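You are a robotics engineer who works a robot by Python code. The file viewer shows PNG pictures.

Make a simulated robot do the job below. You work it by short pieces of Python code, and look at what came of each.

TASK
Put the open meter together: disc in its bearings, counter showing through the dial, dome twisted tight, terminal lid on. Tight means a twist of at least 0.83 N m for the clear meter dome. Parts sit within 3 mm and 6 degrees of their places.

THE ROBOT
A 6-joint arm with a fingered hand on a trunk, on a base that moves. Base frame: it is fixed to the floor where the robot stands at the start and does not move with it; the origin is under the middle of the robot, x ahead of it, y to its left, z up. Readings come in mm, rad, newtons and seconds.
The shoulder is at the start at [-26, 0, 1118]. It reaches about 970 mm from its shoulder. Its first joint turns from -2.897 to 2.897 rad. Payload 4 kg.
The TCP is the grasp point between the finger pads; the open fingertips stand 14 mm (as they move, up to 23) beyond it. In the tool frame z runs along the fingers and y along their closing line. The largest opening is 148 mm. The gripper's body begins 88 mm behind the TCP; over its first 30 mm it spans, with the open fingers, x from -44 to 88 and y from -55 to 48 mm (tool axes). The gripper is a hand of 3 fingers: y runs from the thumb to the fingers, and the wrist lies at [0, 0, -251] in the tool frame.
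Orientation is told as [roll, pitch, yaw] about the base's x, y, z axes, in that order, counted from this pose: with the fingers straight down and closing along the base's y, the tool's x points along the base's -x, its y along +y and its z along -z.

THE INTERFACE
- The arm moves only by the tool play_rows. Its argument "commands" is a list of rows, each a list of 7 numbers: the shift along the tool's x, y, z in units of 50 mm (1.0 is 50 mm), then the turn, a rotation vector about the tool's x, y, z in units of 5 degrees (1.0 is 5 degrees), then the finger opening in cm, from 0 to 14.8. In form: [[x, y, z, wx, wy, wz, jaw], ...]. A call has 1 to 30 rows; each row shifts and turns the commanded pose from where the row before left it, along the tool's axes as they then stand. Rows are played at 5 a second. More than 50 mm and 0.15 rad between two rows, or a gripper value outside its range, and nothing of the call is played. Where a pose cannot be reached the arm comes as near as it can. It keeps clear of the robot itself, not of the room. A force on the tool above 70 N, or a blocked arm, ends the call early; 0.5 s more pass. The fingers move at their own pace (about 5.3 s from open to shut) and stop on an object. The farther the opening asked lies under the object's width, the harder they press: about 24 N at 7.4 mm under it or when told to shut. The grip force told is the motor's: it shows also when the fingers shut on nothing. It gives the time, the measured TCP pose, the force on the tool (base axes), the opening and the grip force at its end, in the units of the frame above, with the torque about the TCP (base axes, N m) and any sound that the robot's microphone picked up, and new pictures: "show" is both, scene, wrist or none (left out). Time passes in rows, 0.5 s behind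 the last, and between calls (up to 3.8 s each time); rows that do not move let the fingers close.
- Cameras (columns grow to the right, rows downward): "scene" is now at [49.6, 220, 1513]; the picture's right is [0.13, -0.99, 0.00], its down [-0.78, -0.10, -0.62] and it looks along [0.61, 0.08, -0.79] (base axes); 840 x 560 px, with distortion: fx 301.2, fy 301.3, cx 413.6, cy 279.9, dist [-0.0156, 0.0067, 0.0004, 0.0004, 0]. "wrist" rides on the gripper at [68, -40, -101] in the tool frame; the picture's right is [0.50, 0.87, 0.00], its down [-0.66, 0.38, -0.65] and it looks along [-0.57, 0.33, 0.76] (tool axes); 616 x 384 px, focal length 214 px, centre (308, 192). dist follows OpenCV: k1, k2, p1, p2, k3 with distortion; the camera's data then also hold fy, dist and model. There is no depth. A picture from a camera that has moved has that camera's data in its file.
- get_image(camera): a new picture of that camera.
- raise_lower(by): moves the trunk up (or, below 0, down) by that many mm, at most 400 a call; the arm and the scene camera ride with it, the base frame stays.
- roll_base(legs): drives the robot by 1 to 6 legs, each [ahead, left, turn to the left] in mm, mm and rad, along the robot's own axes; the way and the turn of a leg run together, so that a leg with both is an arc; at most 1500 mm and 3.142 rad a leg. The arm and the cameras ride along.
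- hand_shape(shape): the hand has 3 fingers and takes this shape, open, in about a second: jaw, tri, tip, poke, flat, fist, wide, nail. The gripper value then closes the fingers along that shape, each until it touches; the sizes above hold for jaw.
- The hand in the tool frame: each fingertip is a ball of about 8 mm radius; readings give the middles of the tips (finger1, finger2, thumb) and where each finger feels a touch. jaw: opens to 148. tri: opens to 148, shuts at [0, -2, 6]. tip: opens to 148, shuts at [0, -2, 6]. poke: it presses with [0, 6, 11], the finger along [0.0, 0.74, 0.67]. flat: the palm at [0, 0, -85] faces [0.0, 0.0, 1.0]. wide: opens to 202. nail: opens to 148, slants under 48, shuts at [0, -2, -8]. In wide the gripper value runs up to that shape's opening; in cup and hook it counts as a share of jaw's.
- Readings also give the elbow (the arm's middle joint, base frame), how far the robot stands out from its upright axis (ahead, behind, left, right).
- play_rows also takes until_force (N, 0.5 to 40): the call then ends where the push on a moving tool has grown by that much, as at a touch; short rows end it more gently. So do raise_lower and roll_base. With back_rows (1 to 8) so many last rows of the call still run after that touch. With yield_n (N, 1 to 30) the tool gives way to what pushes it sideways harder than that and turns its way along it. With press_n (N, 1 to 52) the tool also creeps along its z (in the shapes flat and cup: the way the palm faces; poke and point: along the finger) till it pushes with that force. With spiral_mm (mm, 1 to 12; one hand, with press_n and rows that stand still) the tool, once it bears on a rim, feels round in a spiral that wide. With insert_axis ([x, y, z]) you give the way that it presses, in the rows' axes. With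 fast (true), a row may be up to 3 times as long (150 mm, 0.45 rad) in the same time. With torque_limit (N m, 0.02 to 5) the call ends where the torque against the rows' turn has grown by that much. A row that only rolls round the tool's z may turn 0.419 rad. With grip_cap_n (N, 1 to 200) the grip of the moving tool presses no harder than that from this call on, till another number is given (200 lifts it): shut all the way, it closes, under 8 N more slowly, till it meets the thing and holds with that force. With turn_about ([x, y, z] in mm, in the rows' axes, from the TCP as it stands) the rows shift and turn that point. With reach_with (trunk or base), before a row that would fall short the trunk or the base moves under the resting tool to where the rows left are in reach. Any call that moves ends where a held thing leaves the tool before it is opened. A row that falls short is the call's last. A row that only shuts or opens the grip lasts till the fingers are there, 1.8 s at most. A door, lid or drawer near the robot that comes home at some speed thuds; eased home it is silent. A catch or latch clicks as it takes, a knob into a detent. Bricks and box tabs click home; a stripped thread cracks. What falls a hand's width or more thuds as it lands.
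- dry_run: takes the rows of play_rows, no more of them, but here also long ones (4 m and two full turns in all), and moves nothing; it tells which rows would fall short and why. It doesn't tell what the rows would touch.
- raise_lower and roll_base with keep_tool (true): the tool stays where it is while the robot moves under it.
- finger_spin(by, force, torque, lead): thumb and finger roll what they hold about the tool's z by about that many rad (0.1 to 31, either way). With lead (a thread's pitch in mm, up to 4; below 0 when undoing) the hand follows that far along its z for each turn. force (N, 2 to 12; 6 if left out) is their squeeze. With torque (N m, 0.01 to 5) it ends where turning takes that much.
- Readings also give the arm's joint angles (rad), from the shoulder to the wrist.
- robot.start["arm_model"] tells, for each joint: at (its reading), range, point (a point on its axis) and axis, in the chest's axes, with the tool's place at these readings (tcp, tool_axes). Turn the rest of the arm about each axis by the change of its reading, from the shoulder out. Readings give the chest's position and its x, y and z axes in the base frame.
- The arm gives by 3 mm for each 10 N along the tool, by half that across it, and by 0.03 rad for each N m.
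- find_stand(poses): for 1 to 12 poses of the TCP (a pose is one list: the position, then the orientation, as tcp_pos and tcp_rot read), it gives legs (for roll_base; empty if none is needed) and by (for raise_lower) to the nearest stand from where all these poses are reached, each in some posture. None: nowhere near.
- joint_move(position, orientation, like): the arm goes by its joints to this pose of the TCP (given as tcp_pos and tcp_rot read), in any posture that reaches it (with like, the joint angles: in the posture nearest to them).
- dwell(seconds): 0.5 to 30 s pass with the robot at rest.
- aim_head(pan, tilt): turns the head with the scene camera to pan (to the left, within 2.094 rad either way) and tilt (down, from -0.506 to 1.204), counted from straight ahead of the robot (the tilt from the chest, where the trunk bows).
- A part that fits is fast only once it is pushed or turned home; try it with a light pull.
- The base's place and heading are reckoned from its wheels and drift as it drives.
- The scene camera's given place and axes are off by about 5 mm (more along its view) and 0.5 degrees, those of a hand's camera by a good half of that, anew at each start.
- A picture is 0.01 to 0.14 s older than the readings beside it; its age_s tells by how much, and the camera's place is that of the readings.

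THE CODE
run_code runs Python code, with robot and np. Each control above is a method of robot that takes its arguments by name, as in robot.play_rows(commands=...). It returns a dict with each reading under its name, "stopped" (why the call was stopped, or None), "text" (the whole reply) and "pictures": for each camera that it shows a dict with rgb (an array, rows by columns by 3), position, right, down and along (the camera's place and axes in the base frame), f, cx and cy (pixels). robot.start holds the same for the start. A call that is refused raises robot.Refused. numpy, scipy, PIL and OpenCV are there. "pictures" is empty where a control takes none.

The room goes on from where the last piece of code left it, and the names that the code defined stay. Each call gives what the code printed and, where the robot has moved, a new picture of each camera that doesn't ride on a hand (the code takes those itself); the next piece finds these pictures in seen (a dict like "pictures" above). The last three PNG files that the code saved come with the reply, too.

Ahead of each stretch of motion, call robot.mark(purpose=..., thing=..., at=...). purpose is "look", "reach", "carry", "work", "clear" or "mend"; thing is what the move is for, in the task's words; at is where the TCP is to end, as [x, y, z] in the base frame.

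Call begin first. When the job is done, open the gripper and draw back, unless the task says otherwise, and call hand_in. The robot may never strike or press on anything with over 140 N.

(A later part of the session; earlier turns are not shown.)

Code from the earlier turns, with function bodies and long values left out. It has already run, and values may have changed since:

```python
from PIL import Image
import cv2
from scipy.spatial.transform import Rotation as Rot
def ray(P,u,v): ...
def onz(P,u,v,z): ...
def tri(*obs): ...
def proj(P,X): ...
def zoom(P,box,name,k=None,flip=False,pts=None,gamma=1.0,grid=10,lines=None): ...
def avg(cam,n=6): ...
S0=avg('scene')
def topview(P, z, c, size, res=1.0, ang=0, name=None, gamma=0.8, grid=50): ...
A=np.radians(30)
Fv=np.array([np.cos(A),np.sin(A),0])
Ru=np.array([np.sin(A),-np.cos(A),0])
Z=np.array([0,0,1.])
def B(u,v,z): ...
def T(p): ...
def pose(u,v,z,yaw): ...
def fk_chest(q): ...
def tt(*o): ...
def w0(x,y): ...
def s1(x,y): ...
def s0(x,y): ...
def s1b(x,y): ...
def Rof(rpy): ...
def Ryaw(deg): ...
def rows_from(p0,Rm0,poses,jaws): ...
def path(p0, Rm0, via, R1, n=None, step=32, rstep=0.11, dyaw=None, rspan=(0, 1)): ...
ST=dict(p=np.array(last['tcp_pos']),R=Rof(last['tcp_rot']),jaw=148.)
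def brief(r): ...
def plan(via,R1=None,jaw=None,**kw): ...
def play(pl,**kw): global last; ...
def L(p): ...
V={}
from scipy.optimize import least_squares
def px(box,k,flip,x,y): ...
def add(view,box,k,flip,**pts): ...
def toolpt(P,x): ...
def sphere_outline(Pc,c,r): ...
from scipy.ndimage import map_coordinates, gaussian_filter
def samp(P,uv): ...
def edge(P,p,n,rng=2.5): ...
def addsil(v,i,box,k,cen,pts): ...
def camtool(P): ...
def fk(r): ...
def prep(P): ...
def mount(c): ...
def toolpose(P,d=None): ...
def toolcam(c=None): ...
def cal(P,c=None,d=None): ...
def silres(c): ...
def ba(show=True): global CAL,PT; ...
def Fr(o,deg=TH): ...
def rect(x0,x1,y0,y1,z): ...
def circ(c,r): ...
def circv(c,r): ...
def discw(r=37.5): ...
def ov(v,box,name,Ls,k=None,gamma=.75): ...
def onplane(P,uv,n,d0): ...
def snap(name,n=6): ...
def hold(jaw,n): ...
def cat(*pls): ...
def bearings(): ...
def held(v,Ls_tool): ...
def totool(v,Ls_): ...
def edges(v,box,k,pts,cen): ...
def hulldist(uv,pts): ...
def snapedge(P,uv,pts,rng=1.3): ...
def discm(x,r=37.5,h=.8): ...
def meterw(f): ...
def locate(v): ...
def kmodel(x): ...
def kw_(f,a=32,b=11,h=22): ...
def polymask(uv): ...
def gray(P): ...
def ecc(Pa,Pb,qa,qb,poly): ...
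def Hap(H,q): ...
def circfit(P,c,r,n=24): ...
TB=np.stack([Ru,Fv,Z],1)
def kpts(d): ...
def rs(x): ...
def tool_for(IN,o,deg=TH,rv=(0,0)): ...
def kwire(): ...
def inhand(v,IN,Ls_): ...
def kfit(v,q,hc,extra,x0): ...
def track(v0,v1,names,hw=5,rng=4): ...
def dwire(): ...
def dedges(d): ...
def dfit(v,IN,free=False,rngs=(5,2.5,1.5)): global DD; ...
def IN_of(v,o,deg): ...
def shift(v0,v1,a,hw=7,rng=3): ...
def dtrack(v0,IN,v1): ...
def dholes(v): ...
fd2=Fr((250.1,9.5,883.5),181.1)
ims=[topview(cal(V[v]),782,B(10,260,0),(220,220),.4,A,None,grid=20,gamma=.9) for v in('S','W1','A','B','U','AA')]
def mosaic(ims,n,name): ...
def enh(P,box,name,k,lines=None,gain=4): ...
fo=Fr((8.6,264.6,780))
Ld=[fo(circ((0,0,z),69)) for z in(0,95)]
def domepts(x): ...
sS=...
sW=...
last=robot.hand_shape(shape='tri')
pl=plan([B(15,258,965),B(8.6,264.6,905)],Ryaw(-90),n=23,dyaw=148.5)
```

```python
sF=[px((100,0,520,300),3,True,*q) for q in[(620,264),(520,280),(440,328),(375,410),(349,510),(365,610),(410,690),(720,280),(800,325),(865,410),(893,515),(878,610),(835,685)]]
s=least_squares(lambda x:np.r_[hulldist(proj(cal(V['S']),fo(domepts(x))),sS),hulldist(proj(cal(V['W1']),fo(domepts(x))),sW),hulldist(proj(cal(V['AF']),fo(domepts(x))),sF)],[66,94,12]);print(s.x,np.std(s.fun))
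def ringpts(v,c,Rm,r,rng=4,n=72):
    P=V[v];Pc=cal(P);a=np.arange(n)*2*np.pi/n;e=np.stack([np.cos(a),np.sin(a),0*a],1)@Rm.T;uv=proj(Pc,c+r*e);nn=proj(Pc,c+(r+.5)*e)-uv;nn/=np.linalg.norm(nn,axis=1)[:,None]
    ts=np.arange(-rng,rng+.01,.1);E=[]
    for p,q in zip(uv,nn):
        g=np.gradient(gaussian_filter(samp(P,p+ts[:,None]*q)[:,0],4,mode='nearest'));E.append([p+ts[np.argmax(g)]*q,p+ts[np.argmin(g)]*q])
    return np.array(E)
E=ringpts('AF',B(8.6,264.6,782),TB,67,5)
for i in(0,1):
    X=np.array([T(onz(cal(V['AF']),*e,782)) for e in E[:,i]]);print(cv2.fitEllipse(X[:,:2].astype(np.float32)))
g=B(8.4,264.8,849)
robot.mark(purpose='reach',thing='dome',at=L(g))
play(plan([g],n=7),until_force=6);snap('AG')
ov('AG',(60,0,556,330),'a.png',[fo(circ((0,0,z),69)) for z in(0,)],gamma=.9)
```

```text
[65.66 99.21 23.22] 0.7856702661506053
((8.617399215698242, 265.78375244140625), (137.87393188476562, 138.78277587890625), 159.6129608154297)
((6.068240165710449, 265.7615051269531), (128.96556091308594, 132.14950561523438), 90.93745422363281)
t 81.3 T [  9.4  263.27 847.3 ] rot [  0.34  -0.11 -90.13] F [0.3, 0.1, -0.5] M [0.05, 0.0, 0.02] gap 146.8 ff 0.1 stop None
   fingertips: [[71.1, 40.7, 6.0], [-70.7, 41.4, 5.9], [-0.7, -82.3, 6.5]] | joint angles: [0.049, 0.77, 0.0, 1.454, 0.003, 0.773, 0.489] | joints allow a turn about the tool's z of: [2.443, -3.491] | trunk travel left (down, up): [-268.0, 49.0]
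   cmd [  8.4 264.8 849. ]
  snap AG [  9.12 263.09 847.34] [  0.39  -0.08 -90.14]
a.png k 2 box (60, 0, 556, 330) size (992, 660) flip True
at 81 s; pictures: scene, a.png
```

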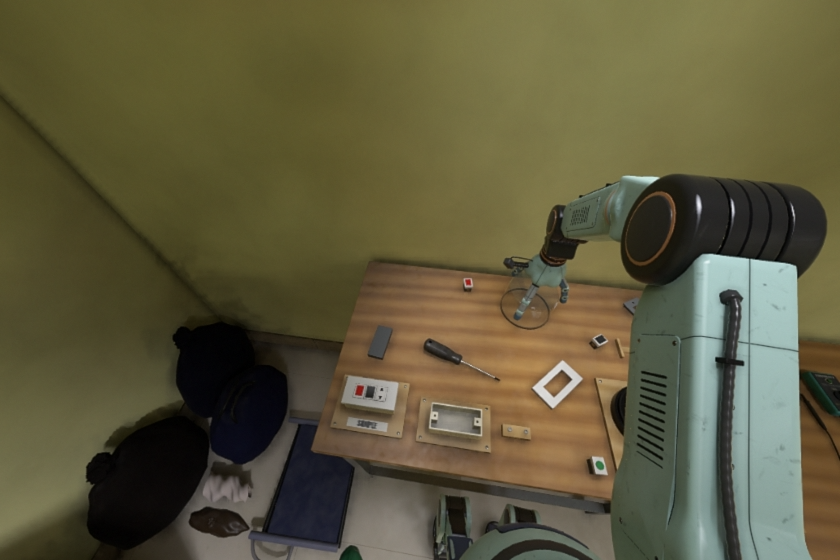

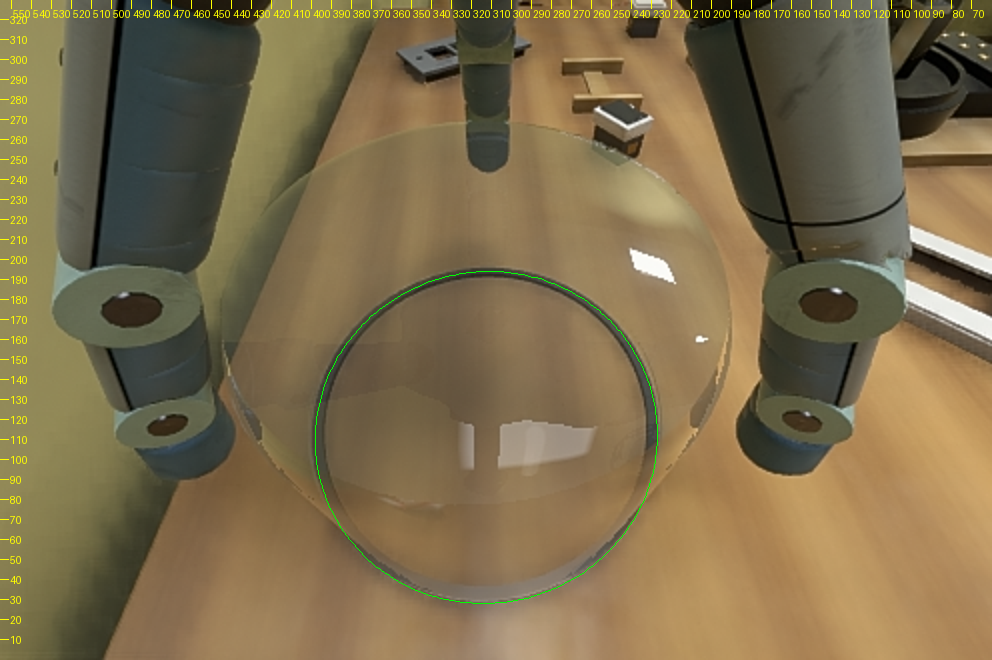

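```python
play(plan([ST['p']+1.6*Fv-.3*Ru-3*Z],jaw=142,n=2))
play(hold(118,3),grip_cap_n=22);snap('AH')
ov('AH',(60,0,556,330),'a.png',[fo(circ((0,0,z),69)) for z in(0,)],gamma=.9)
```

```text
t 82.2 T [  8.12 265.86 846.8 ] rot [  0.46   0.   -90.01] F [-1.2, -0.4, 4.9] M [0.01, -0.07, 0.05] gap 142.8 ff 8.5 stop None
   fingertips: [[64.0, 37.4, 8.2], [-64.1, 36.0, 8.5], [-0.2, -75.3, 8.0]] | touch: [[57.0, 33.2, -20.0], [-57.1, 33.4, -19.8], [1.4, -66.7, -21.0]] | joint angles: [0.047, 0.777, 0.0, 1.445, 0.003, 0.773, 0.489] | joints allow a turn about the tool's z of: [2.443, -3.491] | trunk travel left (down, up): [-268.0, 49.0]
   cmd [  8.1 266.4 846. ]
t 83.0 T [  8.02 265.69 846.7 ] rot [  0.86   0.   -89.95] F [-2.1, 0.1, 4.8] M [0.04, -0.26, 0.02] gap 138.3 ff 21.9 stop None
   mean force: [-2.05, -0.61, 4.83] | fingertips: [[63.4, 36.0, 7.7], [-62.1, 35.9, 8.4], [-0.3, -73.6, 8.1]] | touch: [[56.5, 32.8, -20.1], [-56.1, 33.2, -19.4], [1.1, -66.3, -21.7]] | joint angles: [0.047, 0.775, 0.0, 1.45, 0.0, 0.766, 0.492] | joints allow a turn about the tool's z of: [2.443, -3.491] | trunk travel left (down, up): [-268.0, 49.0]
   cmd [  8.1 266.4 846. ]
  snap AH [  8.37 265.4  846.08] [  0.81   0.04 -90.04]
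a.png k 2 box (60, 0, 556, 330) size (992, 660) flip True
at 83 s; pictures: scene, a.png
```

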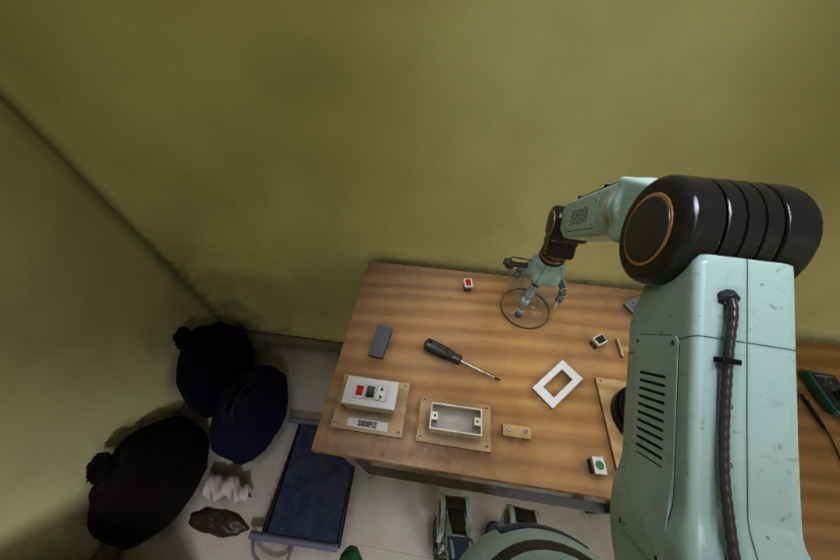

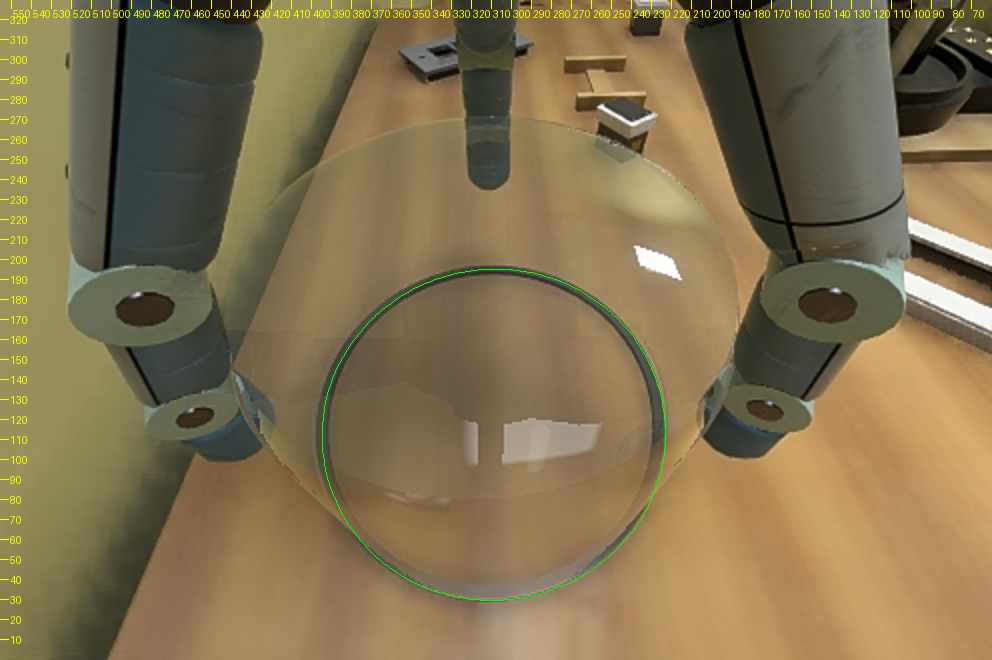

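```python
robot.mark(purpose='carry',thing='dome',at=L(B(250.3,-.4,875)))
play(plan([ST['p']+22*Z],n=4));snap('AI')
def rimfit(v,IN=None):
    p,Rt=toolpose(V[v]);t0,Rm0=IN
    for rng in(5,3):
        E=ringpts(v,p+Rt@t0,Rt@Rm0,69,rng)[:,0];Pc=toolcam()
        mod=np.vstack([circ((0,0,0),RO),circ((0,0,RH),RO)])
        def rs(x): return np.r_[hulldist(proj(Pc,t0+x[:3]+mod@(Rm0@Rot.from_rotvec(np.radians([x[3],x[4],0])).as_matrix()).T),E)]
        s=least_squares(rs,np.zeros(5),loss='cauchy',f_scale=.4);t0=t0+s.x[:3];Rm0=Rm0@Rot.from_rotvec(np.radians([s.x[3],s.x[4],0])).as_matrix()
    print('rim',v,'mad',round(np.median(abs(s.fun)),2),'tool',t0,'axis(tool,deg)',np.degrees(Rm0[:2,2]),'world',T(p+Rt@t0),'axis',np.degrees((Rt@Rm0[:,2])@TB)[:2]);return t0,Rm0
RO,RH=68.5,4
for v in('AF','AG','AH'): OIN=rimfit(v,IN_of(v,(8.6,265.5,780),0))
OIN=rimfit('AI',OIN)
ov('AI',(200,15,420,210),'a.png',inhand('AI',OIN,[circ((0,0,0),RO),circ((0,0,RH),RO)]),gamma=.9)
zoom(V['AI'],(200,15,420,210),'b.png',flip=True)
```

```text
t 84.3 T [  8.65 265.78 867.2 ] rot [  0.4   -0.17 -90.13] F [-0.5, 0.0, -1.7] M [0.02, -0.01, 0.0] gap 138.2 ff 22.2 stop None
   fingertips: [[63.4, 36.0, 7.7], [-62.1, 35.9, 8.4], [-0.3, -73.6, 8.1]] | touch: [[56.3, 34.0, -19.9], [-57.2, 32.7, -20.1], [1.0, -65.5, -21.7]] | joint angles: [0.049, 0.74, 0.0, 1.447, 0.003, 0.81, 0.489] | joints allow a turn about the tool's z of: [2.443, -3.491] | trunk travel left (down, up): [-268.0, 49.0]
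   cmd [  8.1 266.4 868. ]
  snap AI [  8.56 265.65 867.47] [  0.42  -0.17 -90.09]
rim AF mad 0.15 tool [  2.16  -0.54 122.46] axis(tool,deg) [-0.7   0.49] world [  7.64 265.74 780.81] axis [ 0.58 -0.21]
rim AG mad 0.14 tool [ 1.9   0.67 67.35] axis(tool,deg) [0.04 0.37] world [  8.12 264.99 779.99] axis [-0.11  0.04]
rim AH mad 0.15 tool [ 0.78 -0.83 65.67] axis(tool,deg) [0.11 0.8 ] world [  7.71 265.9  780.4 ] axis [-0.06  0.03]
rim AI mad 0.15 tool [ 0.7  -1.   65.93] axis(tool,deg) [0.02 0.96] world [  7.86 265.45 801.53] axis [0.11 0.57]
a.png k 5 box (200, 15, 420, 210) size (1100, 975) flip True
b.png k 5 box (200, 15, 420, 210) size (1100, 975) flip True
at 84 s; pictures: scene, a.png, b.png
```

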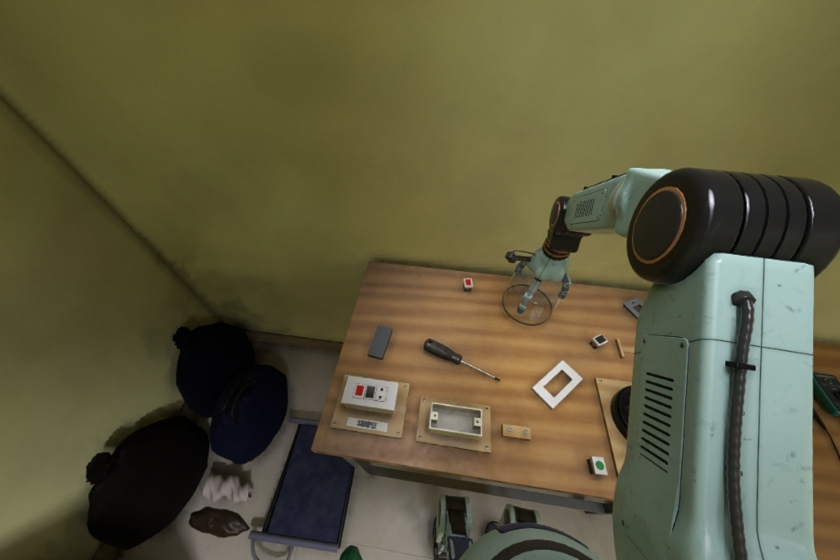

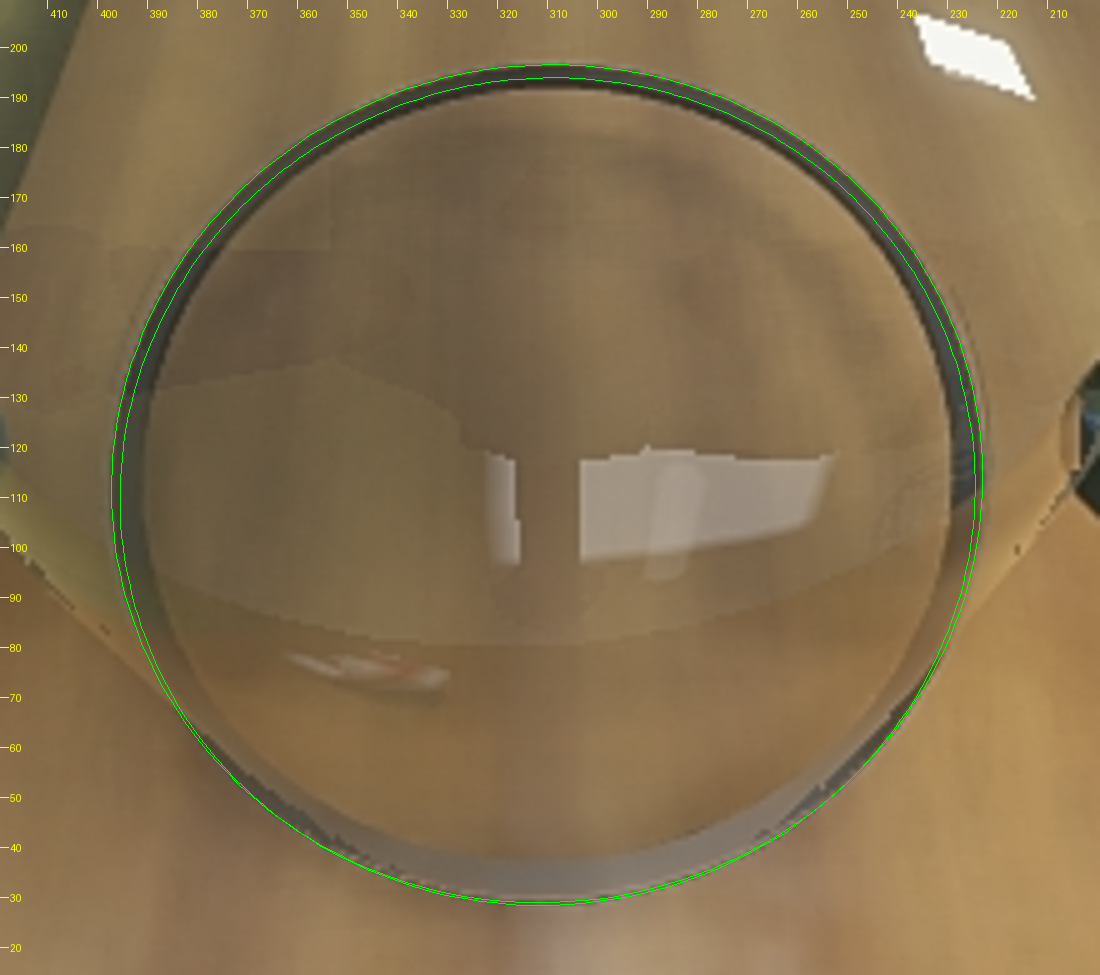

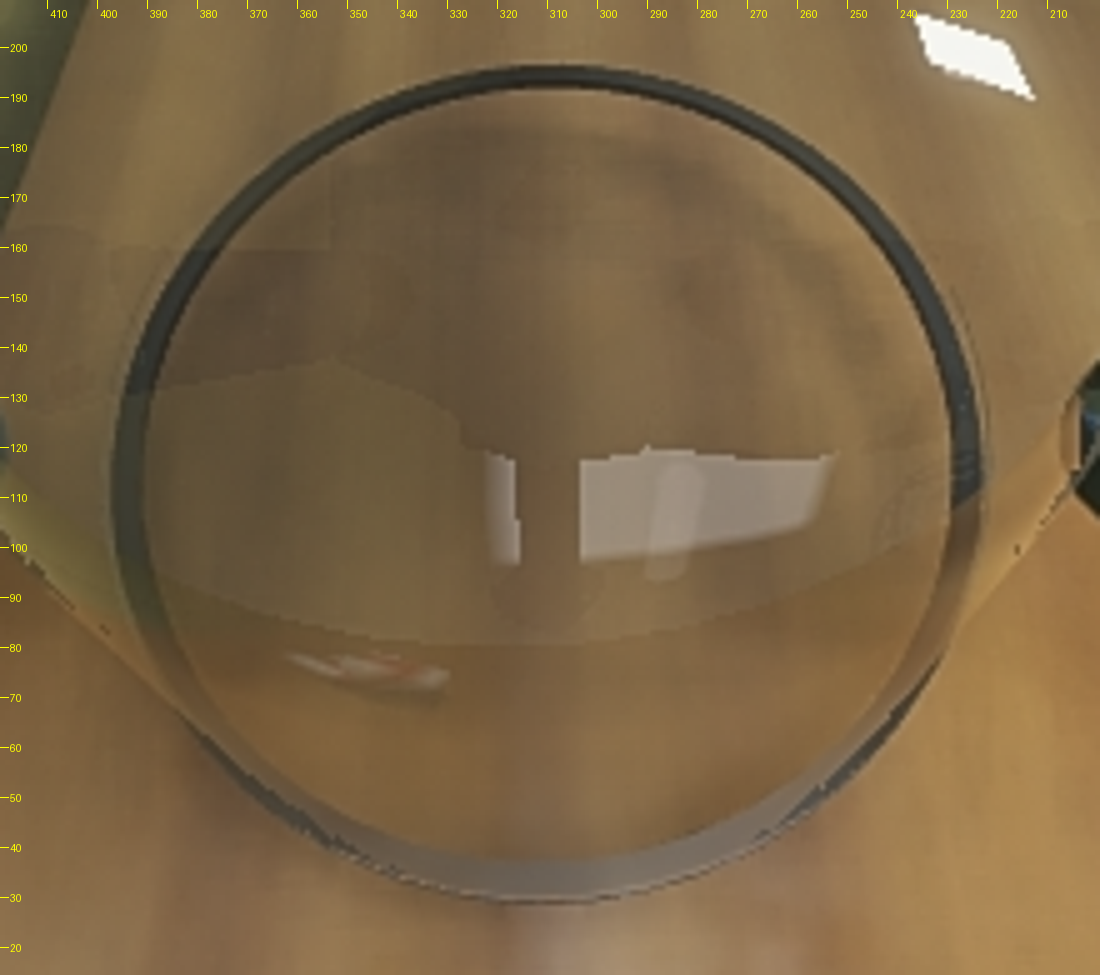

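```python
EE={v:ringpts(v,B(250.3,-.4,807),TB,70,3)[:,0] for v in('B','G','J','O','T','U','AA','AD')}
def rs(x):
    f=Fr((x[0],x[1],x[2]));m=np.vstack([f(circ((0,0,0),x[3])),f(circ((0,0,789-x[2]),x[3]))])
    return np.concatenate([hulldist(proj(cal(V[v]),m),EE[v]) for v in EE])
s=least_squares(rs,[250.3,-.4,807,70],loss='cauchy',f_scale=.3);print('base',s.x,np.median(abs(s.fun)));MC=s.x
def dome_tool(o,yaw):
    Rt=Ryaw(yaw);ax=Rt@OIN[1][:,2];Rt=Rot.from_rotvec(np.cross(ax,Z)).as_matrix()@Rt;return B(*o)-Rt@OIN[0],Rt
p,Rt=dome_tool((MC[0],MC[1],906),54);print(T(p))
pl=plan([B(12,258,1000),p+45*Z,p],Rt,n=24,dyaw=144,rspan=(0,.95));print(np.abs(pl[0]).max(0))
d=robot.dry_run(commands=pl[0]);print(d['text'])
if 'every row is in reach' in d['text']:
    play(pl);snap('AJ');OIN2=rimfit('AJ',OIN)
    ov('AJ',(160,0,460,240),'a.png',inhand('AJ',OIN,[circ((0,0,0),RO)])+[Fr(MC[:3])(circ((0,0,0),MC[3]))]+[fd2(l) for l in dwire()],gamma=.9)
    V['s']=avg('scene');ov('s',(600,355,760,475),'c.png',inhand('AJ',OIN,[circ((0,0,0),RO)]),k=8)
```

```text
base [250.07  -0.6  808.58  69.95] 0.31826091584359517
[249.88   0.11 971.94]
[ 0.36  0.46  0.4   0.01  0.02  1.57 11.8 ]
every row is in reach
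fingertips at the last pose, as now bent (base frame): [[608.0, 153.0, 963.0], [682.0, 254.0, 963.0], [734.0, 140.0, 962.0]]
t 89.4 T [250.92  -0.99 970.7 ] rot [ 0.69  0.06 54.03] F [0.1, -0.5, -1.9] M [-0.02, -0.06, -0.01] gap 138.2 ff 22.2 stop None
   fingertips: [[63.4, 36.0, 7.7], [-62.1, 35.9, 8.4], [-0.3, -73.6, 8.1]] | touch: [[56.7, 32.4, -20.9], [-57.4, 32.5, -20.1], [1.1, -65.1, -21.7]] | joint angles: [0.724, 0.244, 0.0, 2.072, 0.143, 0.738, -2.803] | joints allow a turn about the tool's z of: [5.76, -0.175] | trunk travel left (down, up): [-268.0, 49.0]
   cmd [249.88   0.11 971.94]
  snap AJ [250.09  -0.9  971.13] [ 0.72  0.1  53.99]
rim AJ mad 0.2 tool [ 1.14 -1.14 66.01] axis(tool,deg) [0.48 1.18] world [250.89  -1.92 905.12] axis [-0.27 -0.53]
a.png k 4 box (160, 0, 460, 240) size (1200, 960) flip True
noise 1.0827190418881982
c.png k 8 box (600, 355, 760, 475) size (1280, 960) flip False
at 89 s; pictures: scene, a.png, c.png
```

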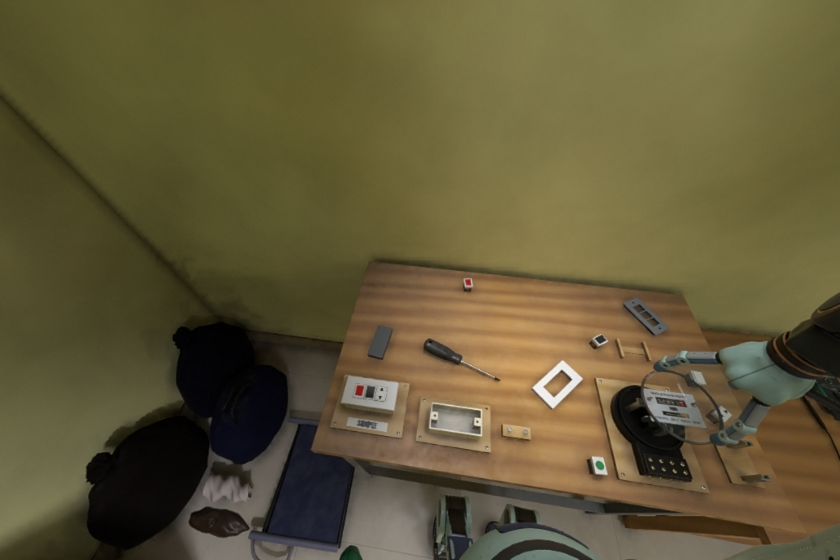

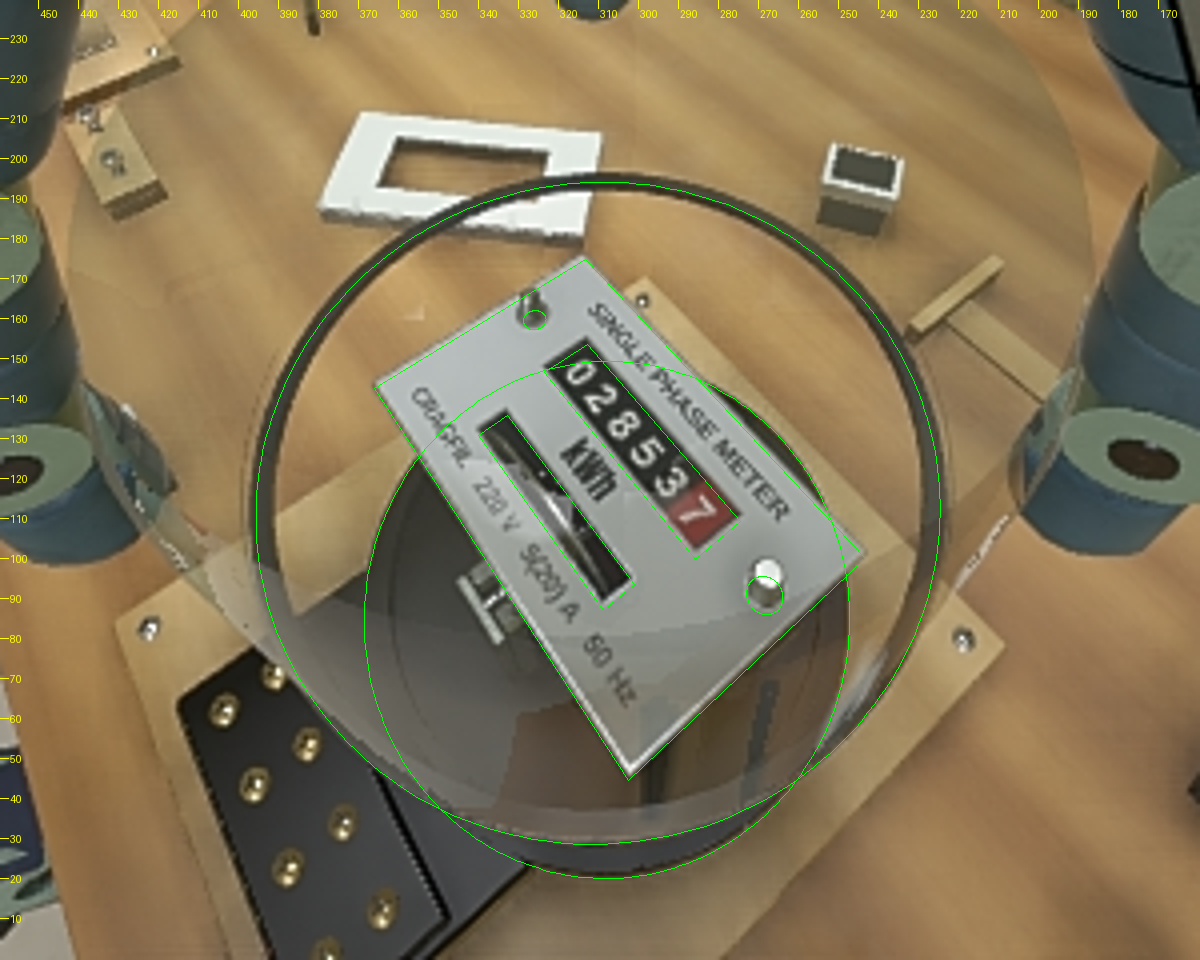

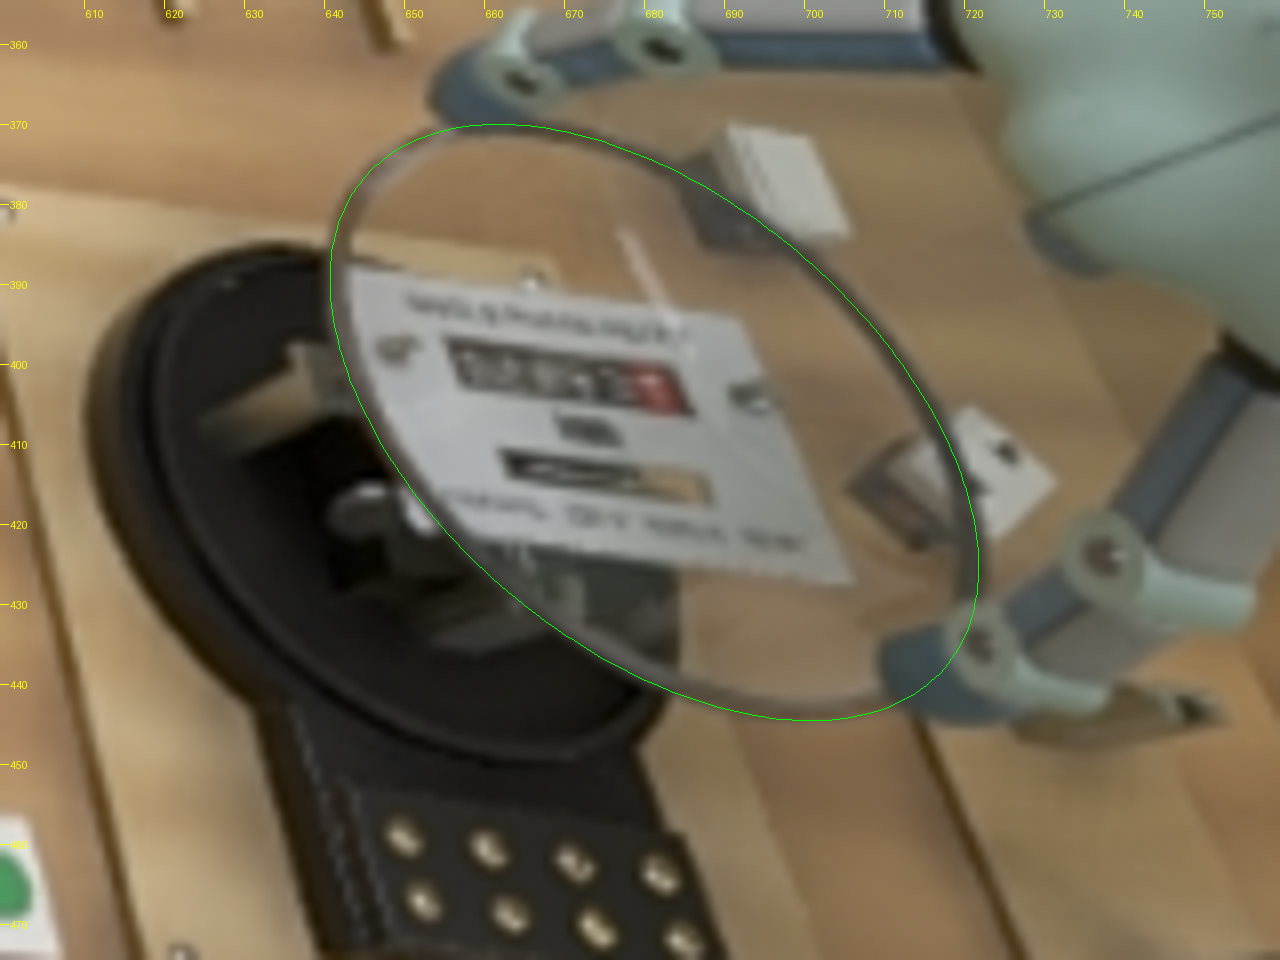

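```python
add('AJ',(160,0,460,240),4,True,sFL=(149,628),sBR=(963,639),sBL=(643,301),t5=(224,711),t6=(255,785),t7=(289,867),t2=(307,745),t3=(343,822),t4=(383,910));locate('AJ')
play(plan([ST['p']+.2*Fv-84*Z],n=12),until_force=5);snap('AK')
trk=['sFL','sBR','sBL','t5','t6','t7','t2','t3','t4'];track('AJ','AK',trk);locate('AK')
OIN2=rimfit('AK',OIN);print(T(inhand('AK',OIN,[(0,0,0)])[0]))
ov('AK',(160,0,460,240),'a.png',inhand('AK',OIN,[circ((0,0,0),RO)])+[Fr(MC[:3])(circ((0,0,0),MC[3]))]+[fd2(l) for l in dwire()],gamma=.9)
V['s']=avg('scene');ov('s',(600,355,760,475),'c.png',[],k=8)
```

```text
locate AJ [250.76  -0.78 970.66] {'sBL': 0.1, 'sBR': 0.2, 't2': 0.3, 't3': 0.3, 't4': 0.2, 't5': 0.7, 't6': 0.3, 't7': 0.3, 'sFL': 0.6}
t 93.5 T [252.31  -1.79 886.4 ] rot [ 0.69  0.06 54.03] F [-0.1, 0.2, -1.2] M [-0.04, -0.01, -0.02] gap 138.1 ff 21.8 stop None
   fingertips: [[63.4, 36.0, 7.7], [-62.1, 35.9, 8.4], [-0.3, -73.6, 8.1]] | touch: [[57.6, 34.4, -20.0], [-56.5, 33.9, -20.3], [0.9, -64.7, -21.3]] | joint angles: [0.709, 0.421, 0.0, 2.112, 0.19, 0.522, -2.847] | joints allow a turn about the tool's z of: [5.76, -0.175] | trunk travel left (down, up): [-268.0, 49.0]
   cmd [249.88   0.31 887.94]
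  snap AK [251.5   -1.61 886.84] [ 0.71  0.07 54.  ]
locate AK [252.02  -1.92 886.5 ] {'t2': 0.5, 't3': 0.4, 't4': 0.3, 't5': 1.1, 't6': 0.5, 't7': 0.5}
rim AK mad 0.53 tool [-0.18 -0.73 65.89] axis(tool,deg) [-2.96  1.27] world [251.92  -1.87 820.6 ] axis [-1.76  2.54]
[[252.53  -2.57 820.56]]
a.png k 4 box (160, 0, 460, 240) size (1200, 960) flip True
noise 1.0817829898856461
c.png k 8 box (600, 355, 760, 475) size (1280, 960) flip False
at 93 s; pictures: scene, a.png, c.png
```

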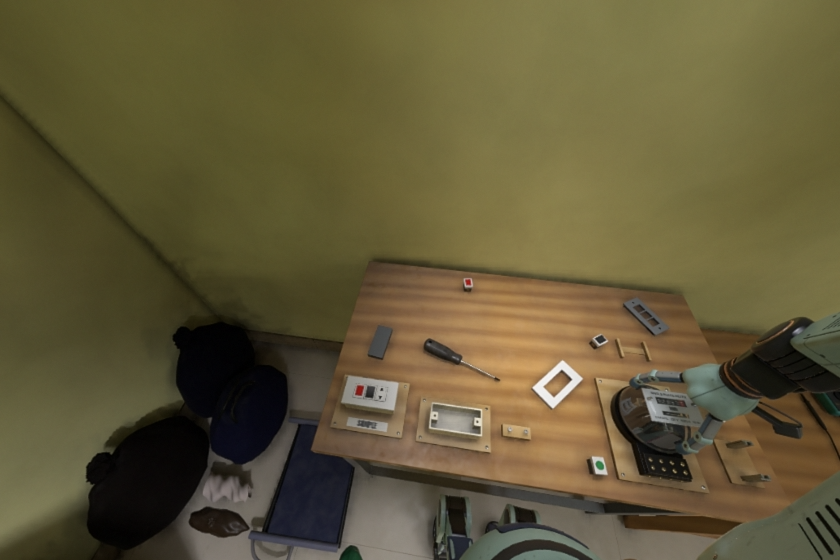

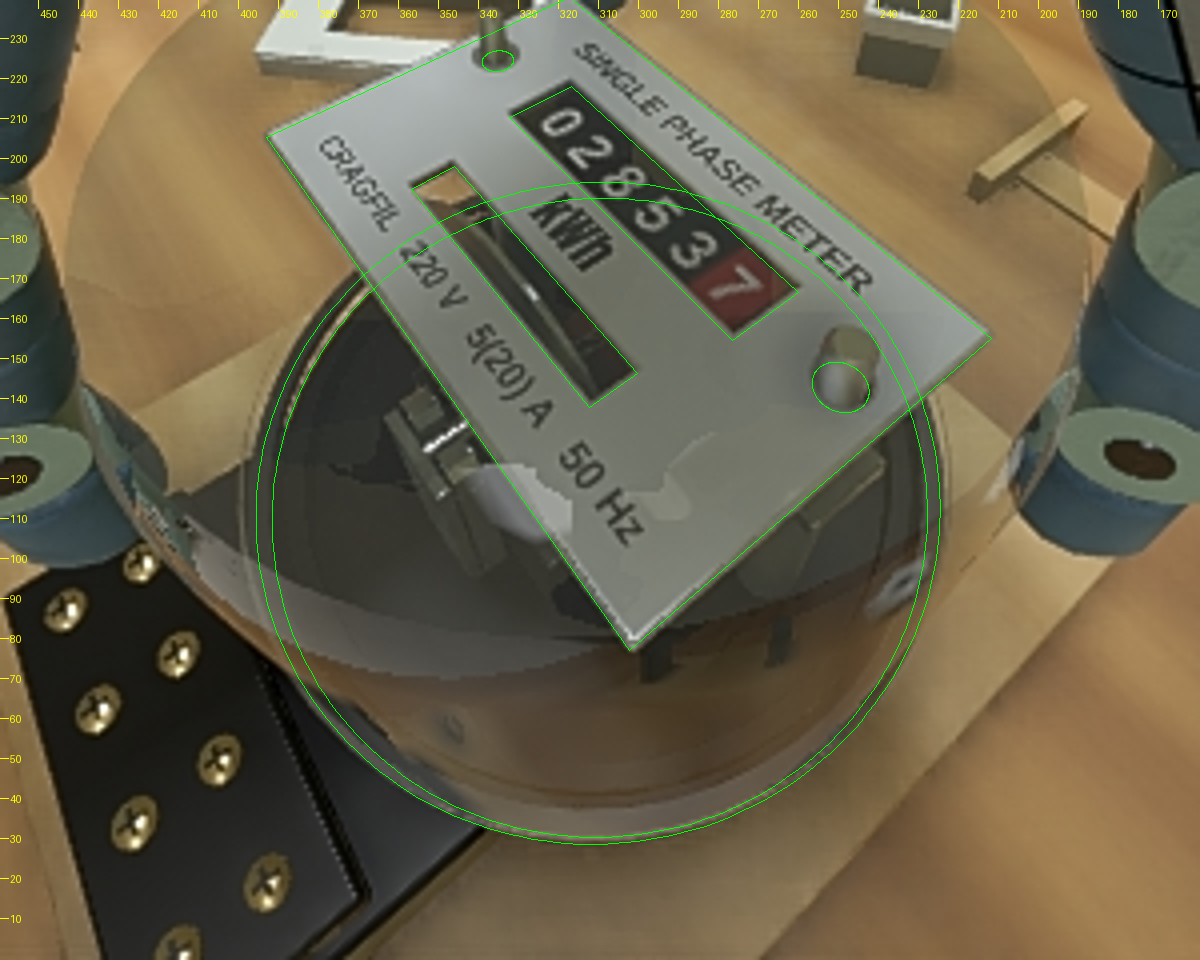

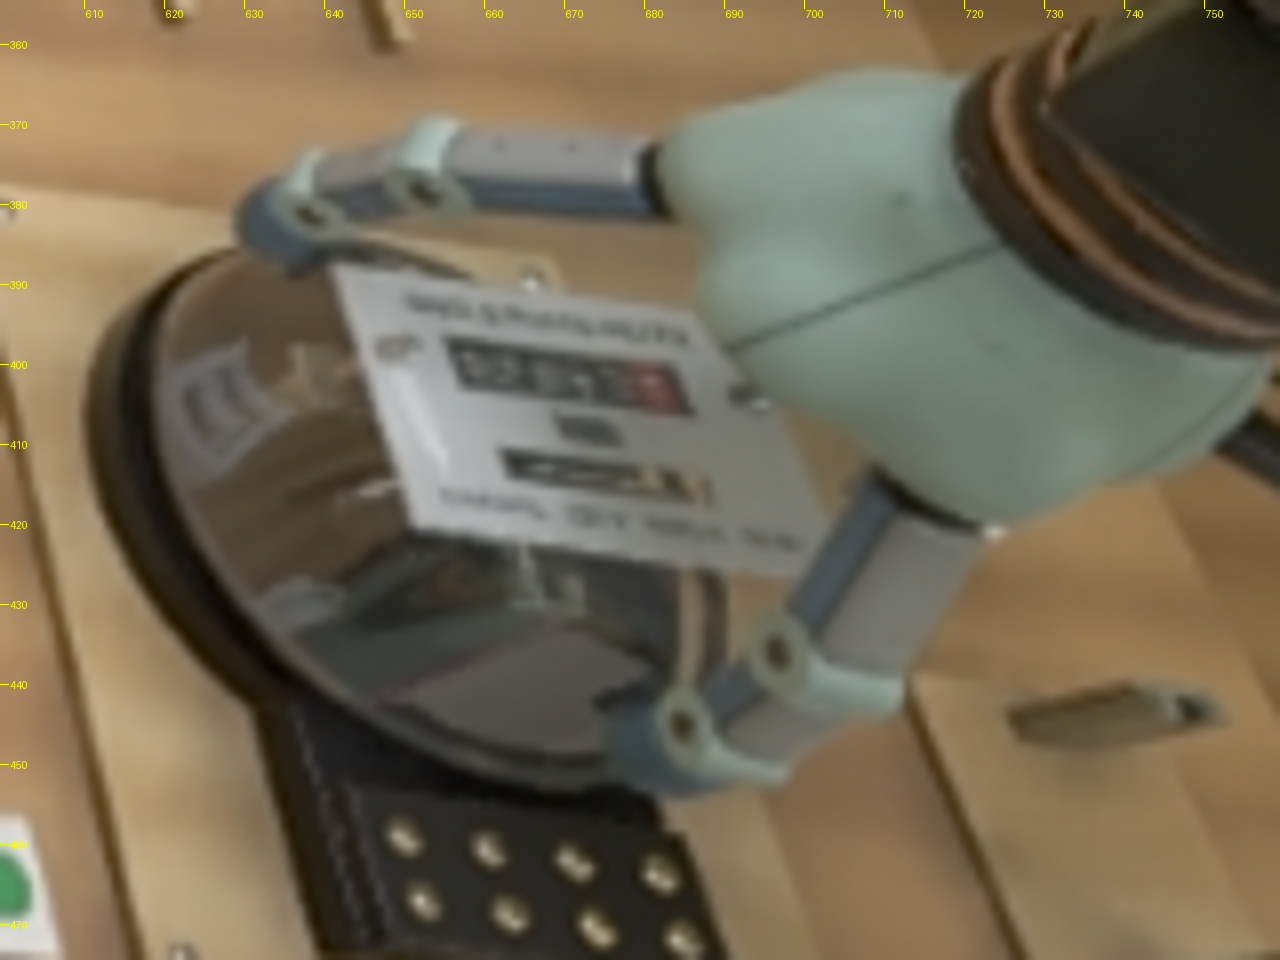

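```python
d=-2.1*Ru+1.8*Fv;pc=ST['p']+d;Rc=ST['R'].copy()
play(plan([pc-1*Z,pc-4*Z,pc-15*Z],n=10),until_force=6);snap('AL')
track('AK','AL',trk);locate('AL');print(T(inhand('AL',OIN,[(0,0,0)])[0]))
ov('AL',(160,0,460,250),'a.png',inhand('AL',OIN,[circ((0,0,0),RO)])+[Fr(MC[:3])(circ((0,0,0),MC[3]))],gamma=.9)
V['s']=avg('scene');ov('s',(600,355,760,475),'c.png',[],k=8,gamma=.6)
```

```text
t 95.4 T [249.62   0.56 878.8 ] rot [ 0.8  -0.06 54.14] F [-0.4, -1.4, 0.3] M [0.15, 0.09, 0.05] gap 138.2 ff 22.0 stop stopped in row 7: the force on the tool changed by as much as was asked; the commanded pose now lies on the row's line, as far along as the tool got
   fingertips: [[63.4, 36.0, 7.7], [-62.1, 35.9, 8.4], [-0.3, -73.6, 8.1]] | touch: [[58.4, 32.7, -20.2], [-57.1, 33.4, -20.1], [0.3, -64.7, -21.2]] | joint angles: [0.703, 0.442, 0.0, 2.11, 0.201, 0.506, -2.852] | joints allow a turn about the tool's z of: [5.76, -0.175] | trunk travel left (down, up): [-268.0, 49.0] | stopped in row 7: the force on the tool changed by as much as was asked; the commanded pose now lies on the row's line, as far along as the tool got
   cmd [249.62   0.56 878.8 ]
  snap AL [249.1    0.47 878.43] [ 0.84 -0.03 54.06]
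locate AL [250.5   -0.35 877.99] {'t2': 0.6, 't3': 0.5, 't4': 0.4, 't5': 1.3, 't6': 0.5, 't7': 0.6}
[[250.83  -0.95 812.06]]
a.png k 4 box (160, 0, 460, 250) size (1200, 1000) flip True
noise 1.0816225934859474
c.png k 8 box (600, 355, 760, 475) size (1280, 960) flip False
at 95 s; pictures: scene, a.png, c.png
```

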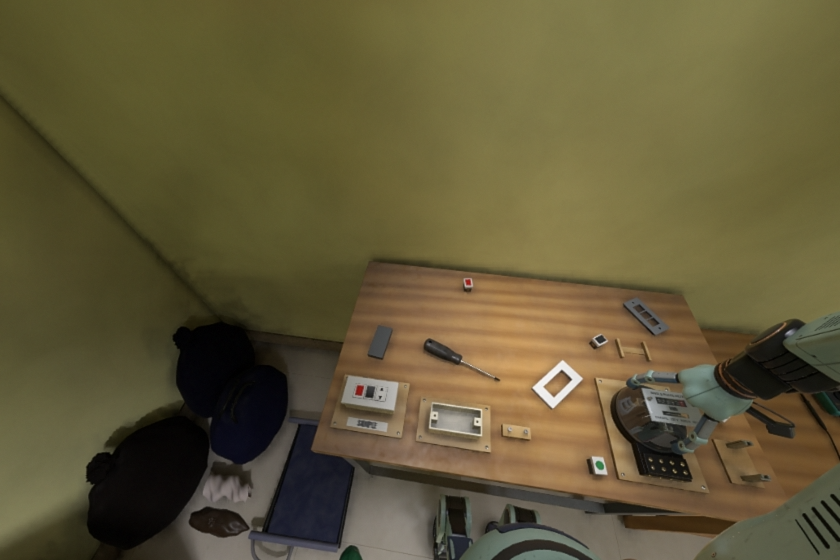

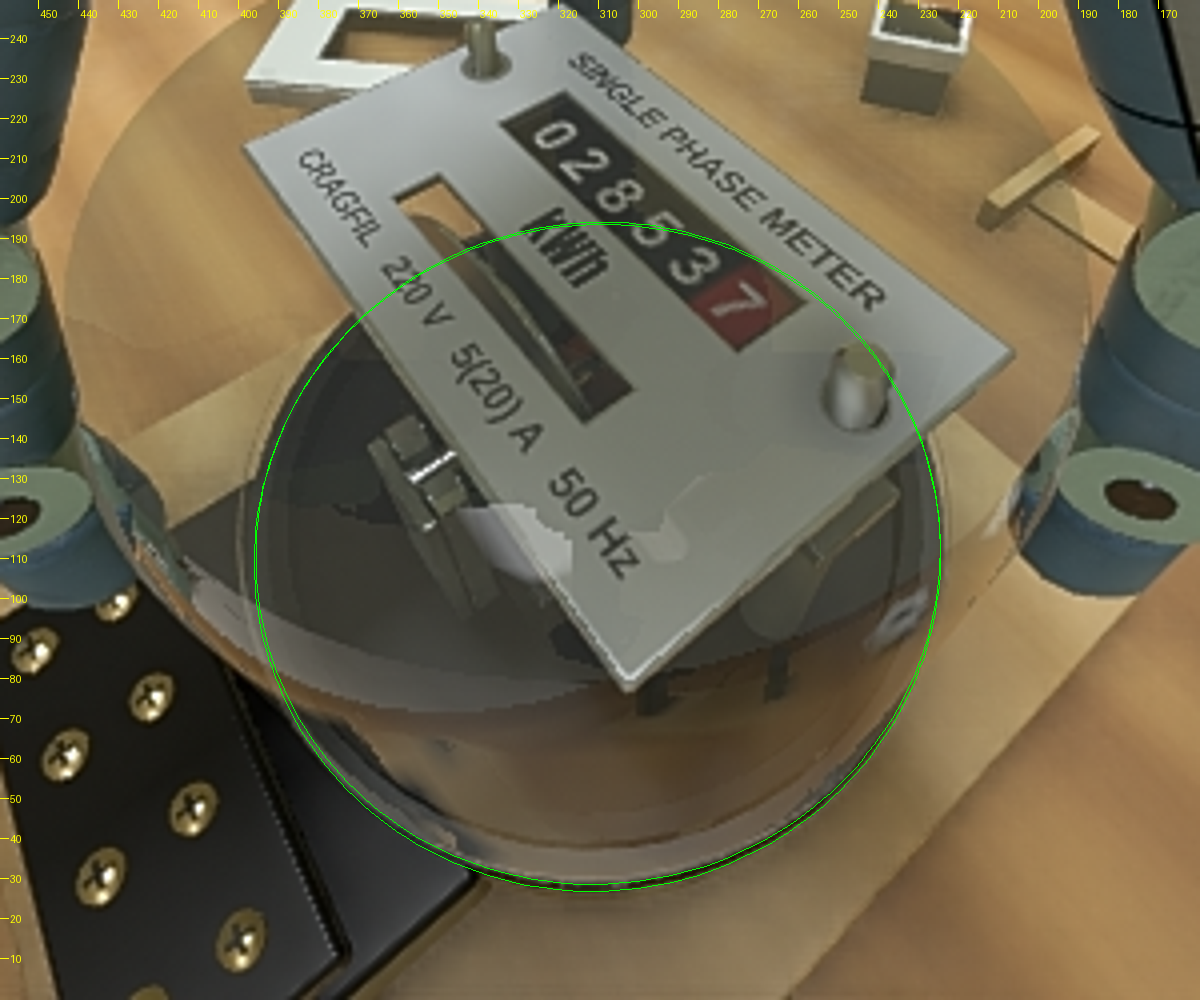

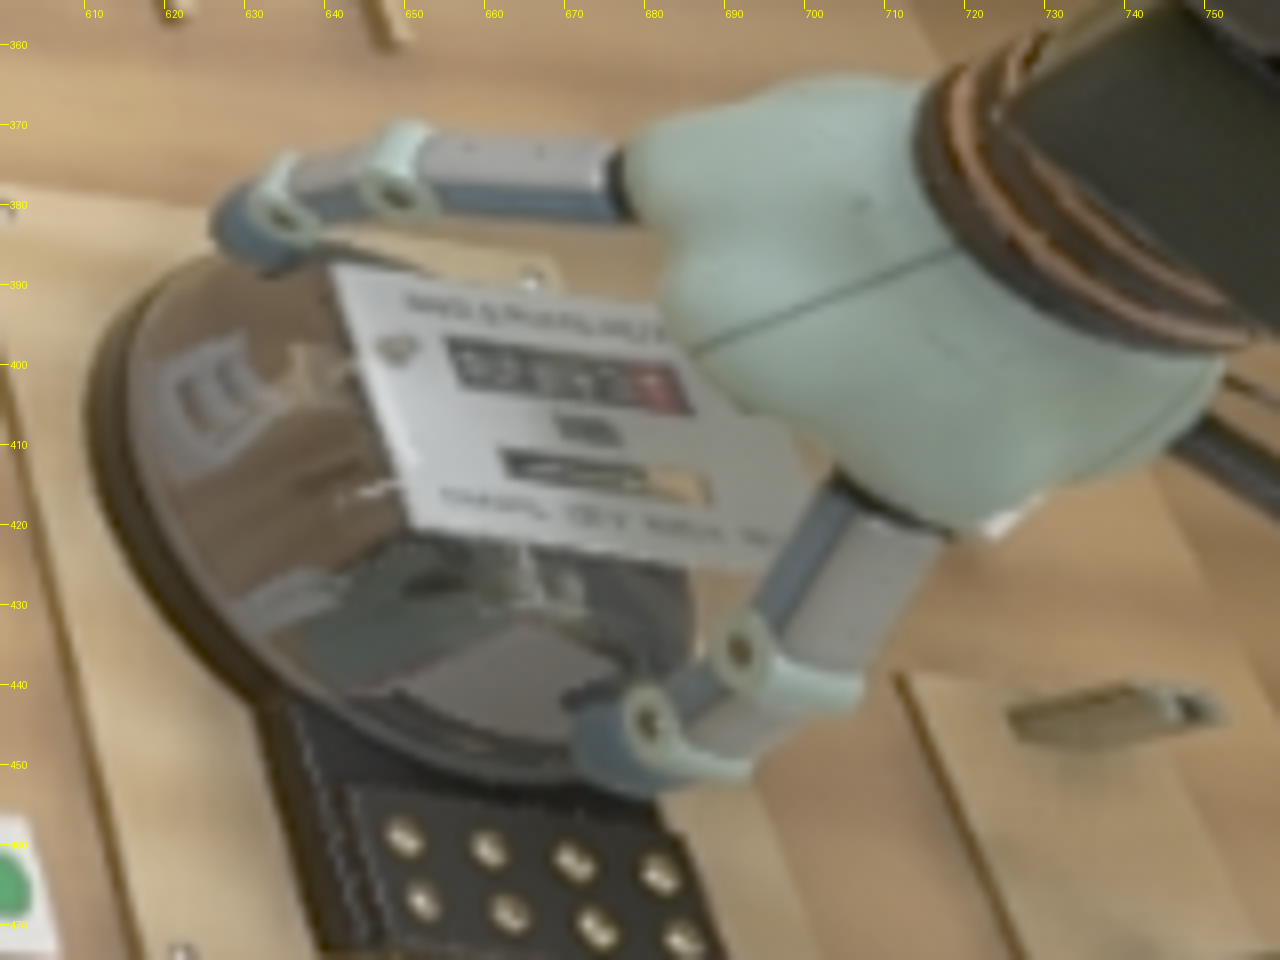

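```python
robot.mark(purpose='work',thing='dome',at=L(ST['p']-3*Z))
play(hold(118,5),press_n=8);snap('AM')
track('AL','AM',trk);locate('AM');print(T(inhand('AM',OIN,[(0,0,0)])[0]))
def ftT(): print('F',np.array(last.get('mean force',last['ft_force']))@TB,'M',np.array(last['torque'])@TB)
ftT()
ov('C',(390,0,616,110),'c.png',[Fr((MC[0],MC[1],0))(circ((0,0,z),r)) for z,r in((808,70),(790,70),(814,64.5),(814,61.5),(808,64.5))],k=6,gamma=.5)
```

```text
t 96.7 T [249.5    0.75 878.6 ] rot [ 0.8  -0.17 54.14] F [-1.0, -4.6, 4.9] M [0.05, 0.02, 0.0] gap 138.2 ff 22.3 stop None
   mean force: [-1.02, -4.41, 4.97] | fingertips: [[64.1, 36.5, 8.0], [-62.1, 35.9, 8.4], [-0.3, -73.6, 8.1]] | touch: [[58.2, 33.2, -19.8], [-56.2, 32.8, -19.2], [1.4, -64.6, -20.9]] | joint angles: [0.702, 0.442, 0.0, 2.108, 0.202, 0.506, -2.854] | joints allow a turn about the tool's z of: [5.76, -0.175] | trunk travel left (down, up): [-268.0, 49.0]
   cmd [249.5    0.75 878.6 ]
  snap AM [249.51   1.3  877.97] [ 0.88 -0.12 54.06]
locate AM [250.28  -0.26 877.78] {'t2': 0.5, 't3': 0.5, 't4': 0.4, 't5': 1.3, 't6': 0.4, 't7': 0.5}
[[250.52  -0.79 811.84]]
F [ 3.31 -3.09  4.97] M [0.01 0.05 0.  ]
c.png k 6 box (390, 0, 616, 110) size (1356, 660) flip True
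at 97 s; pictures: scene, c.png
```

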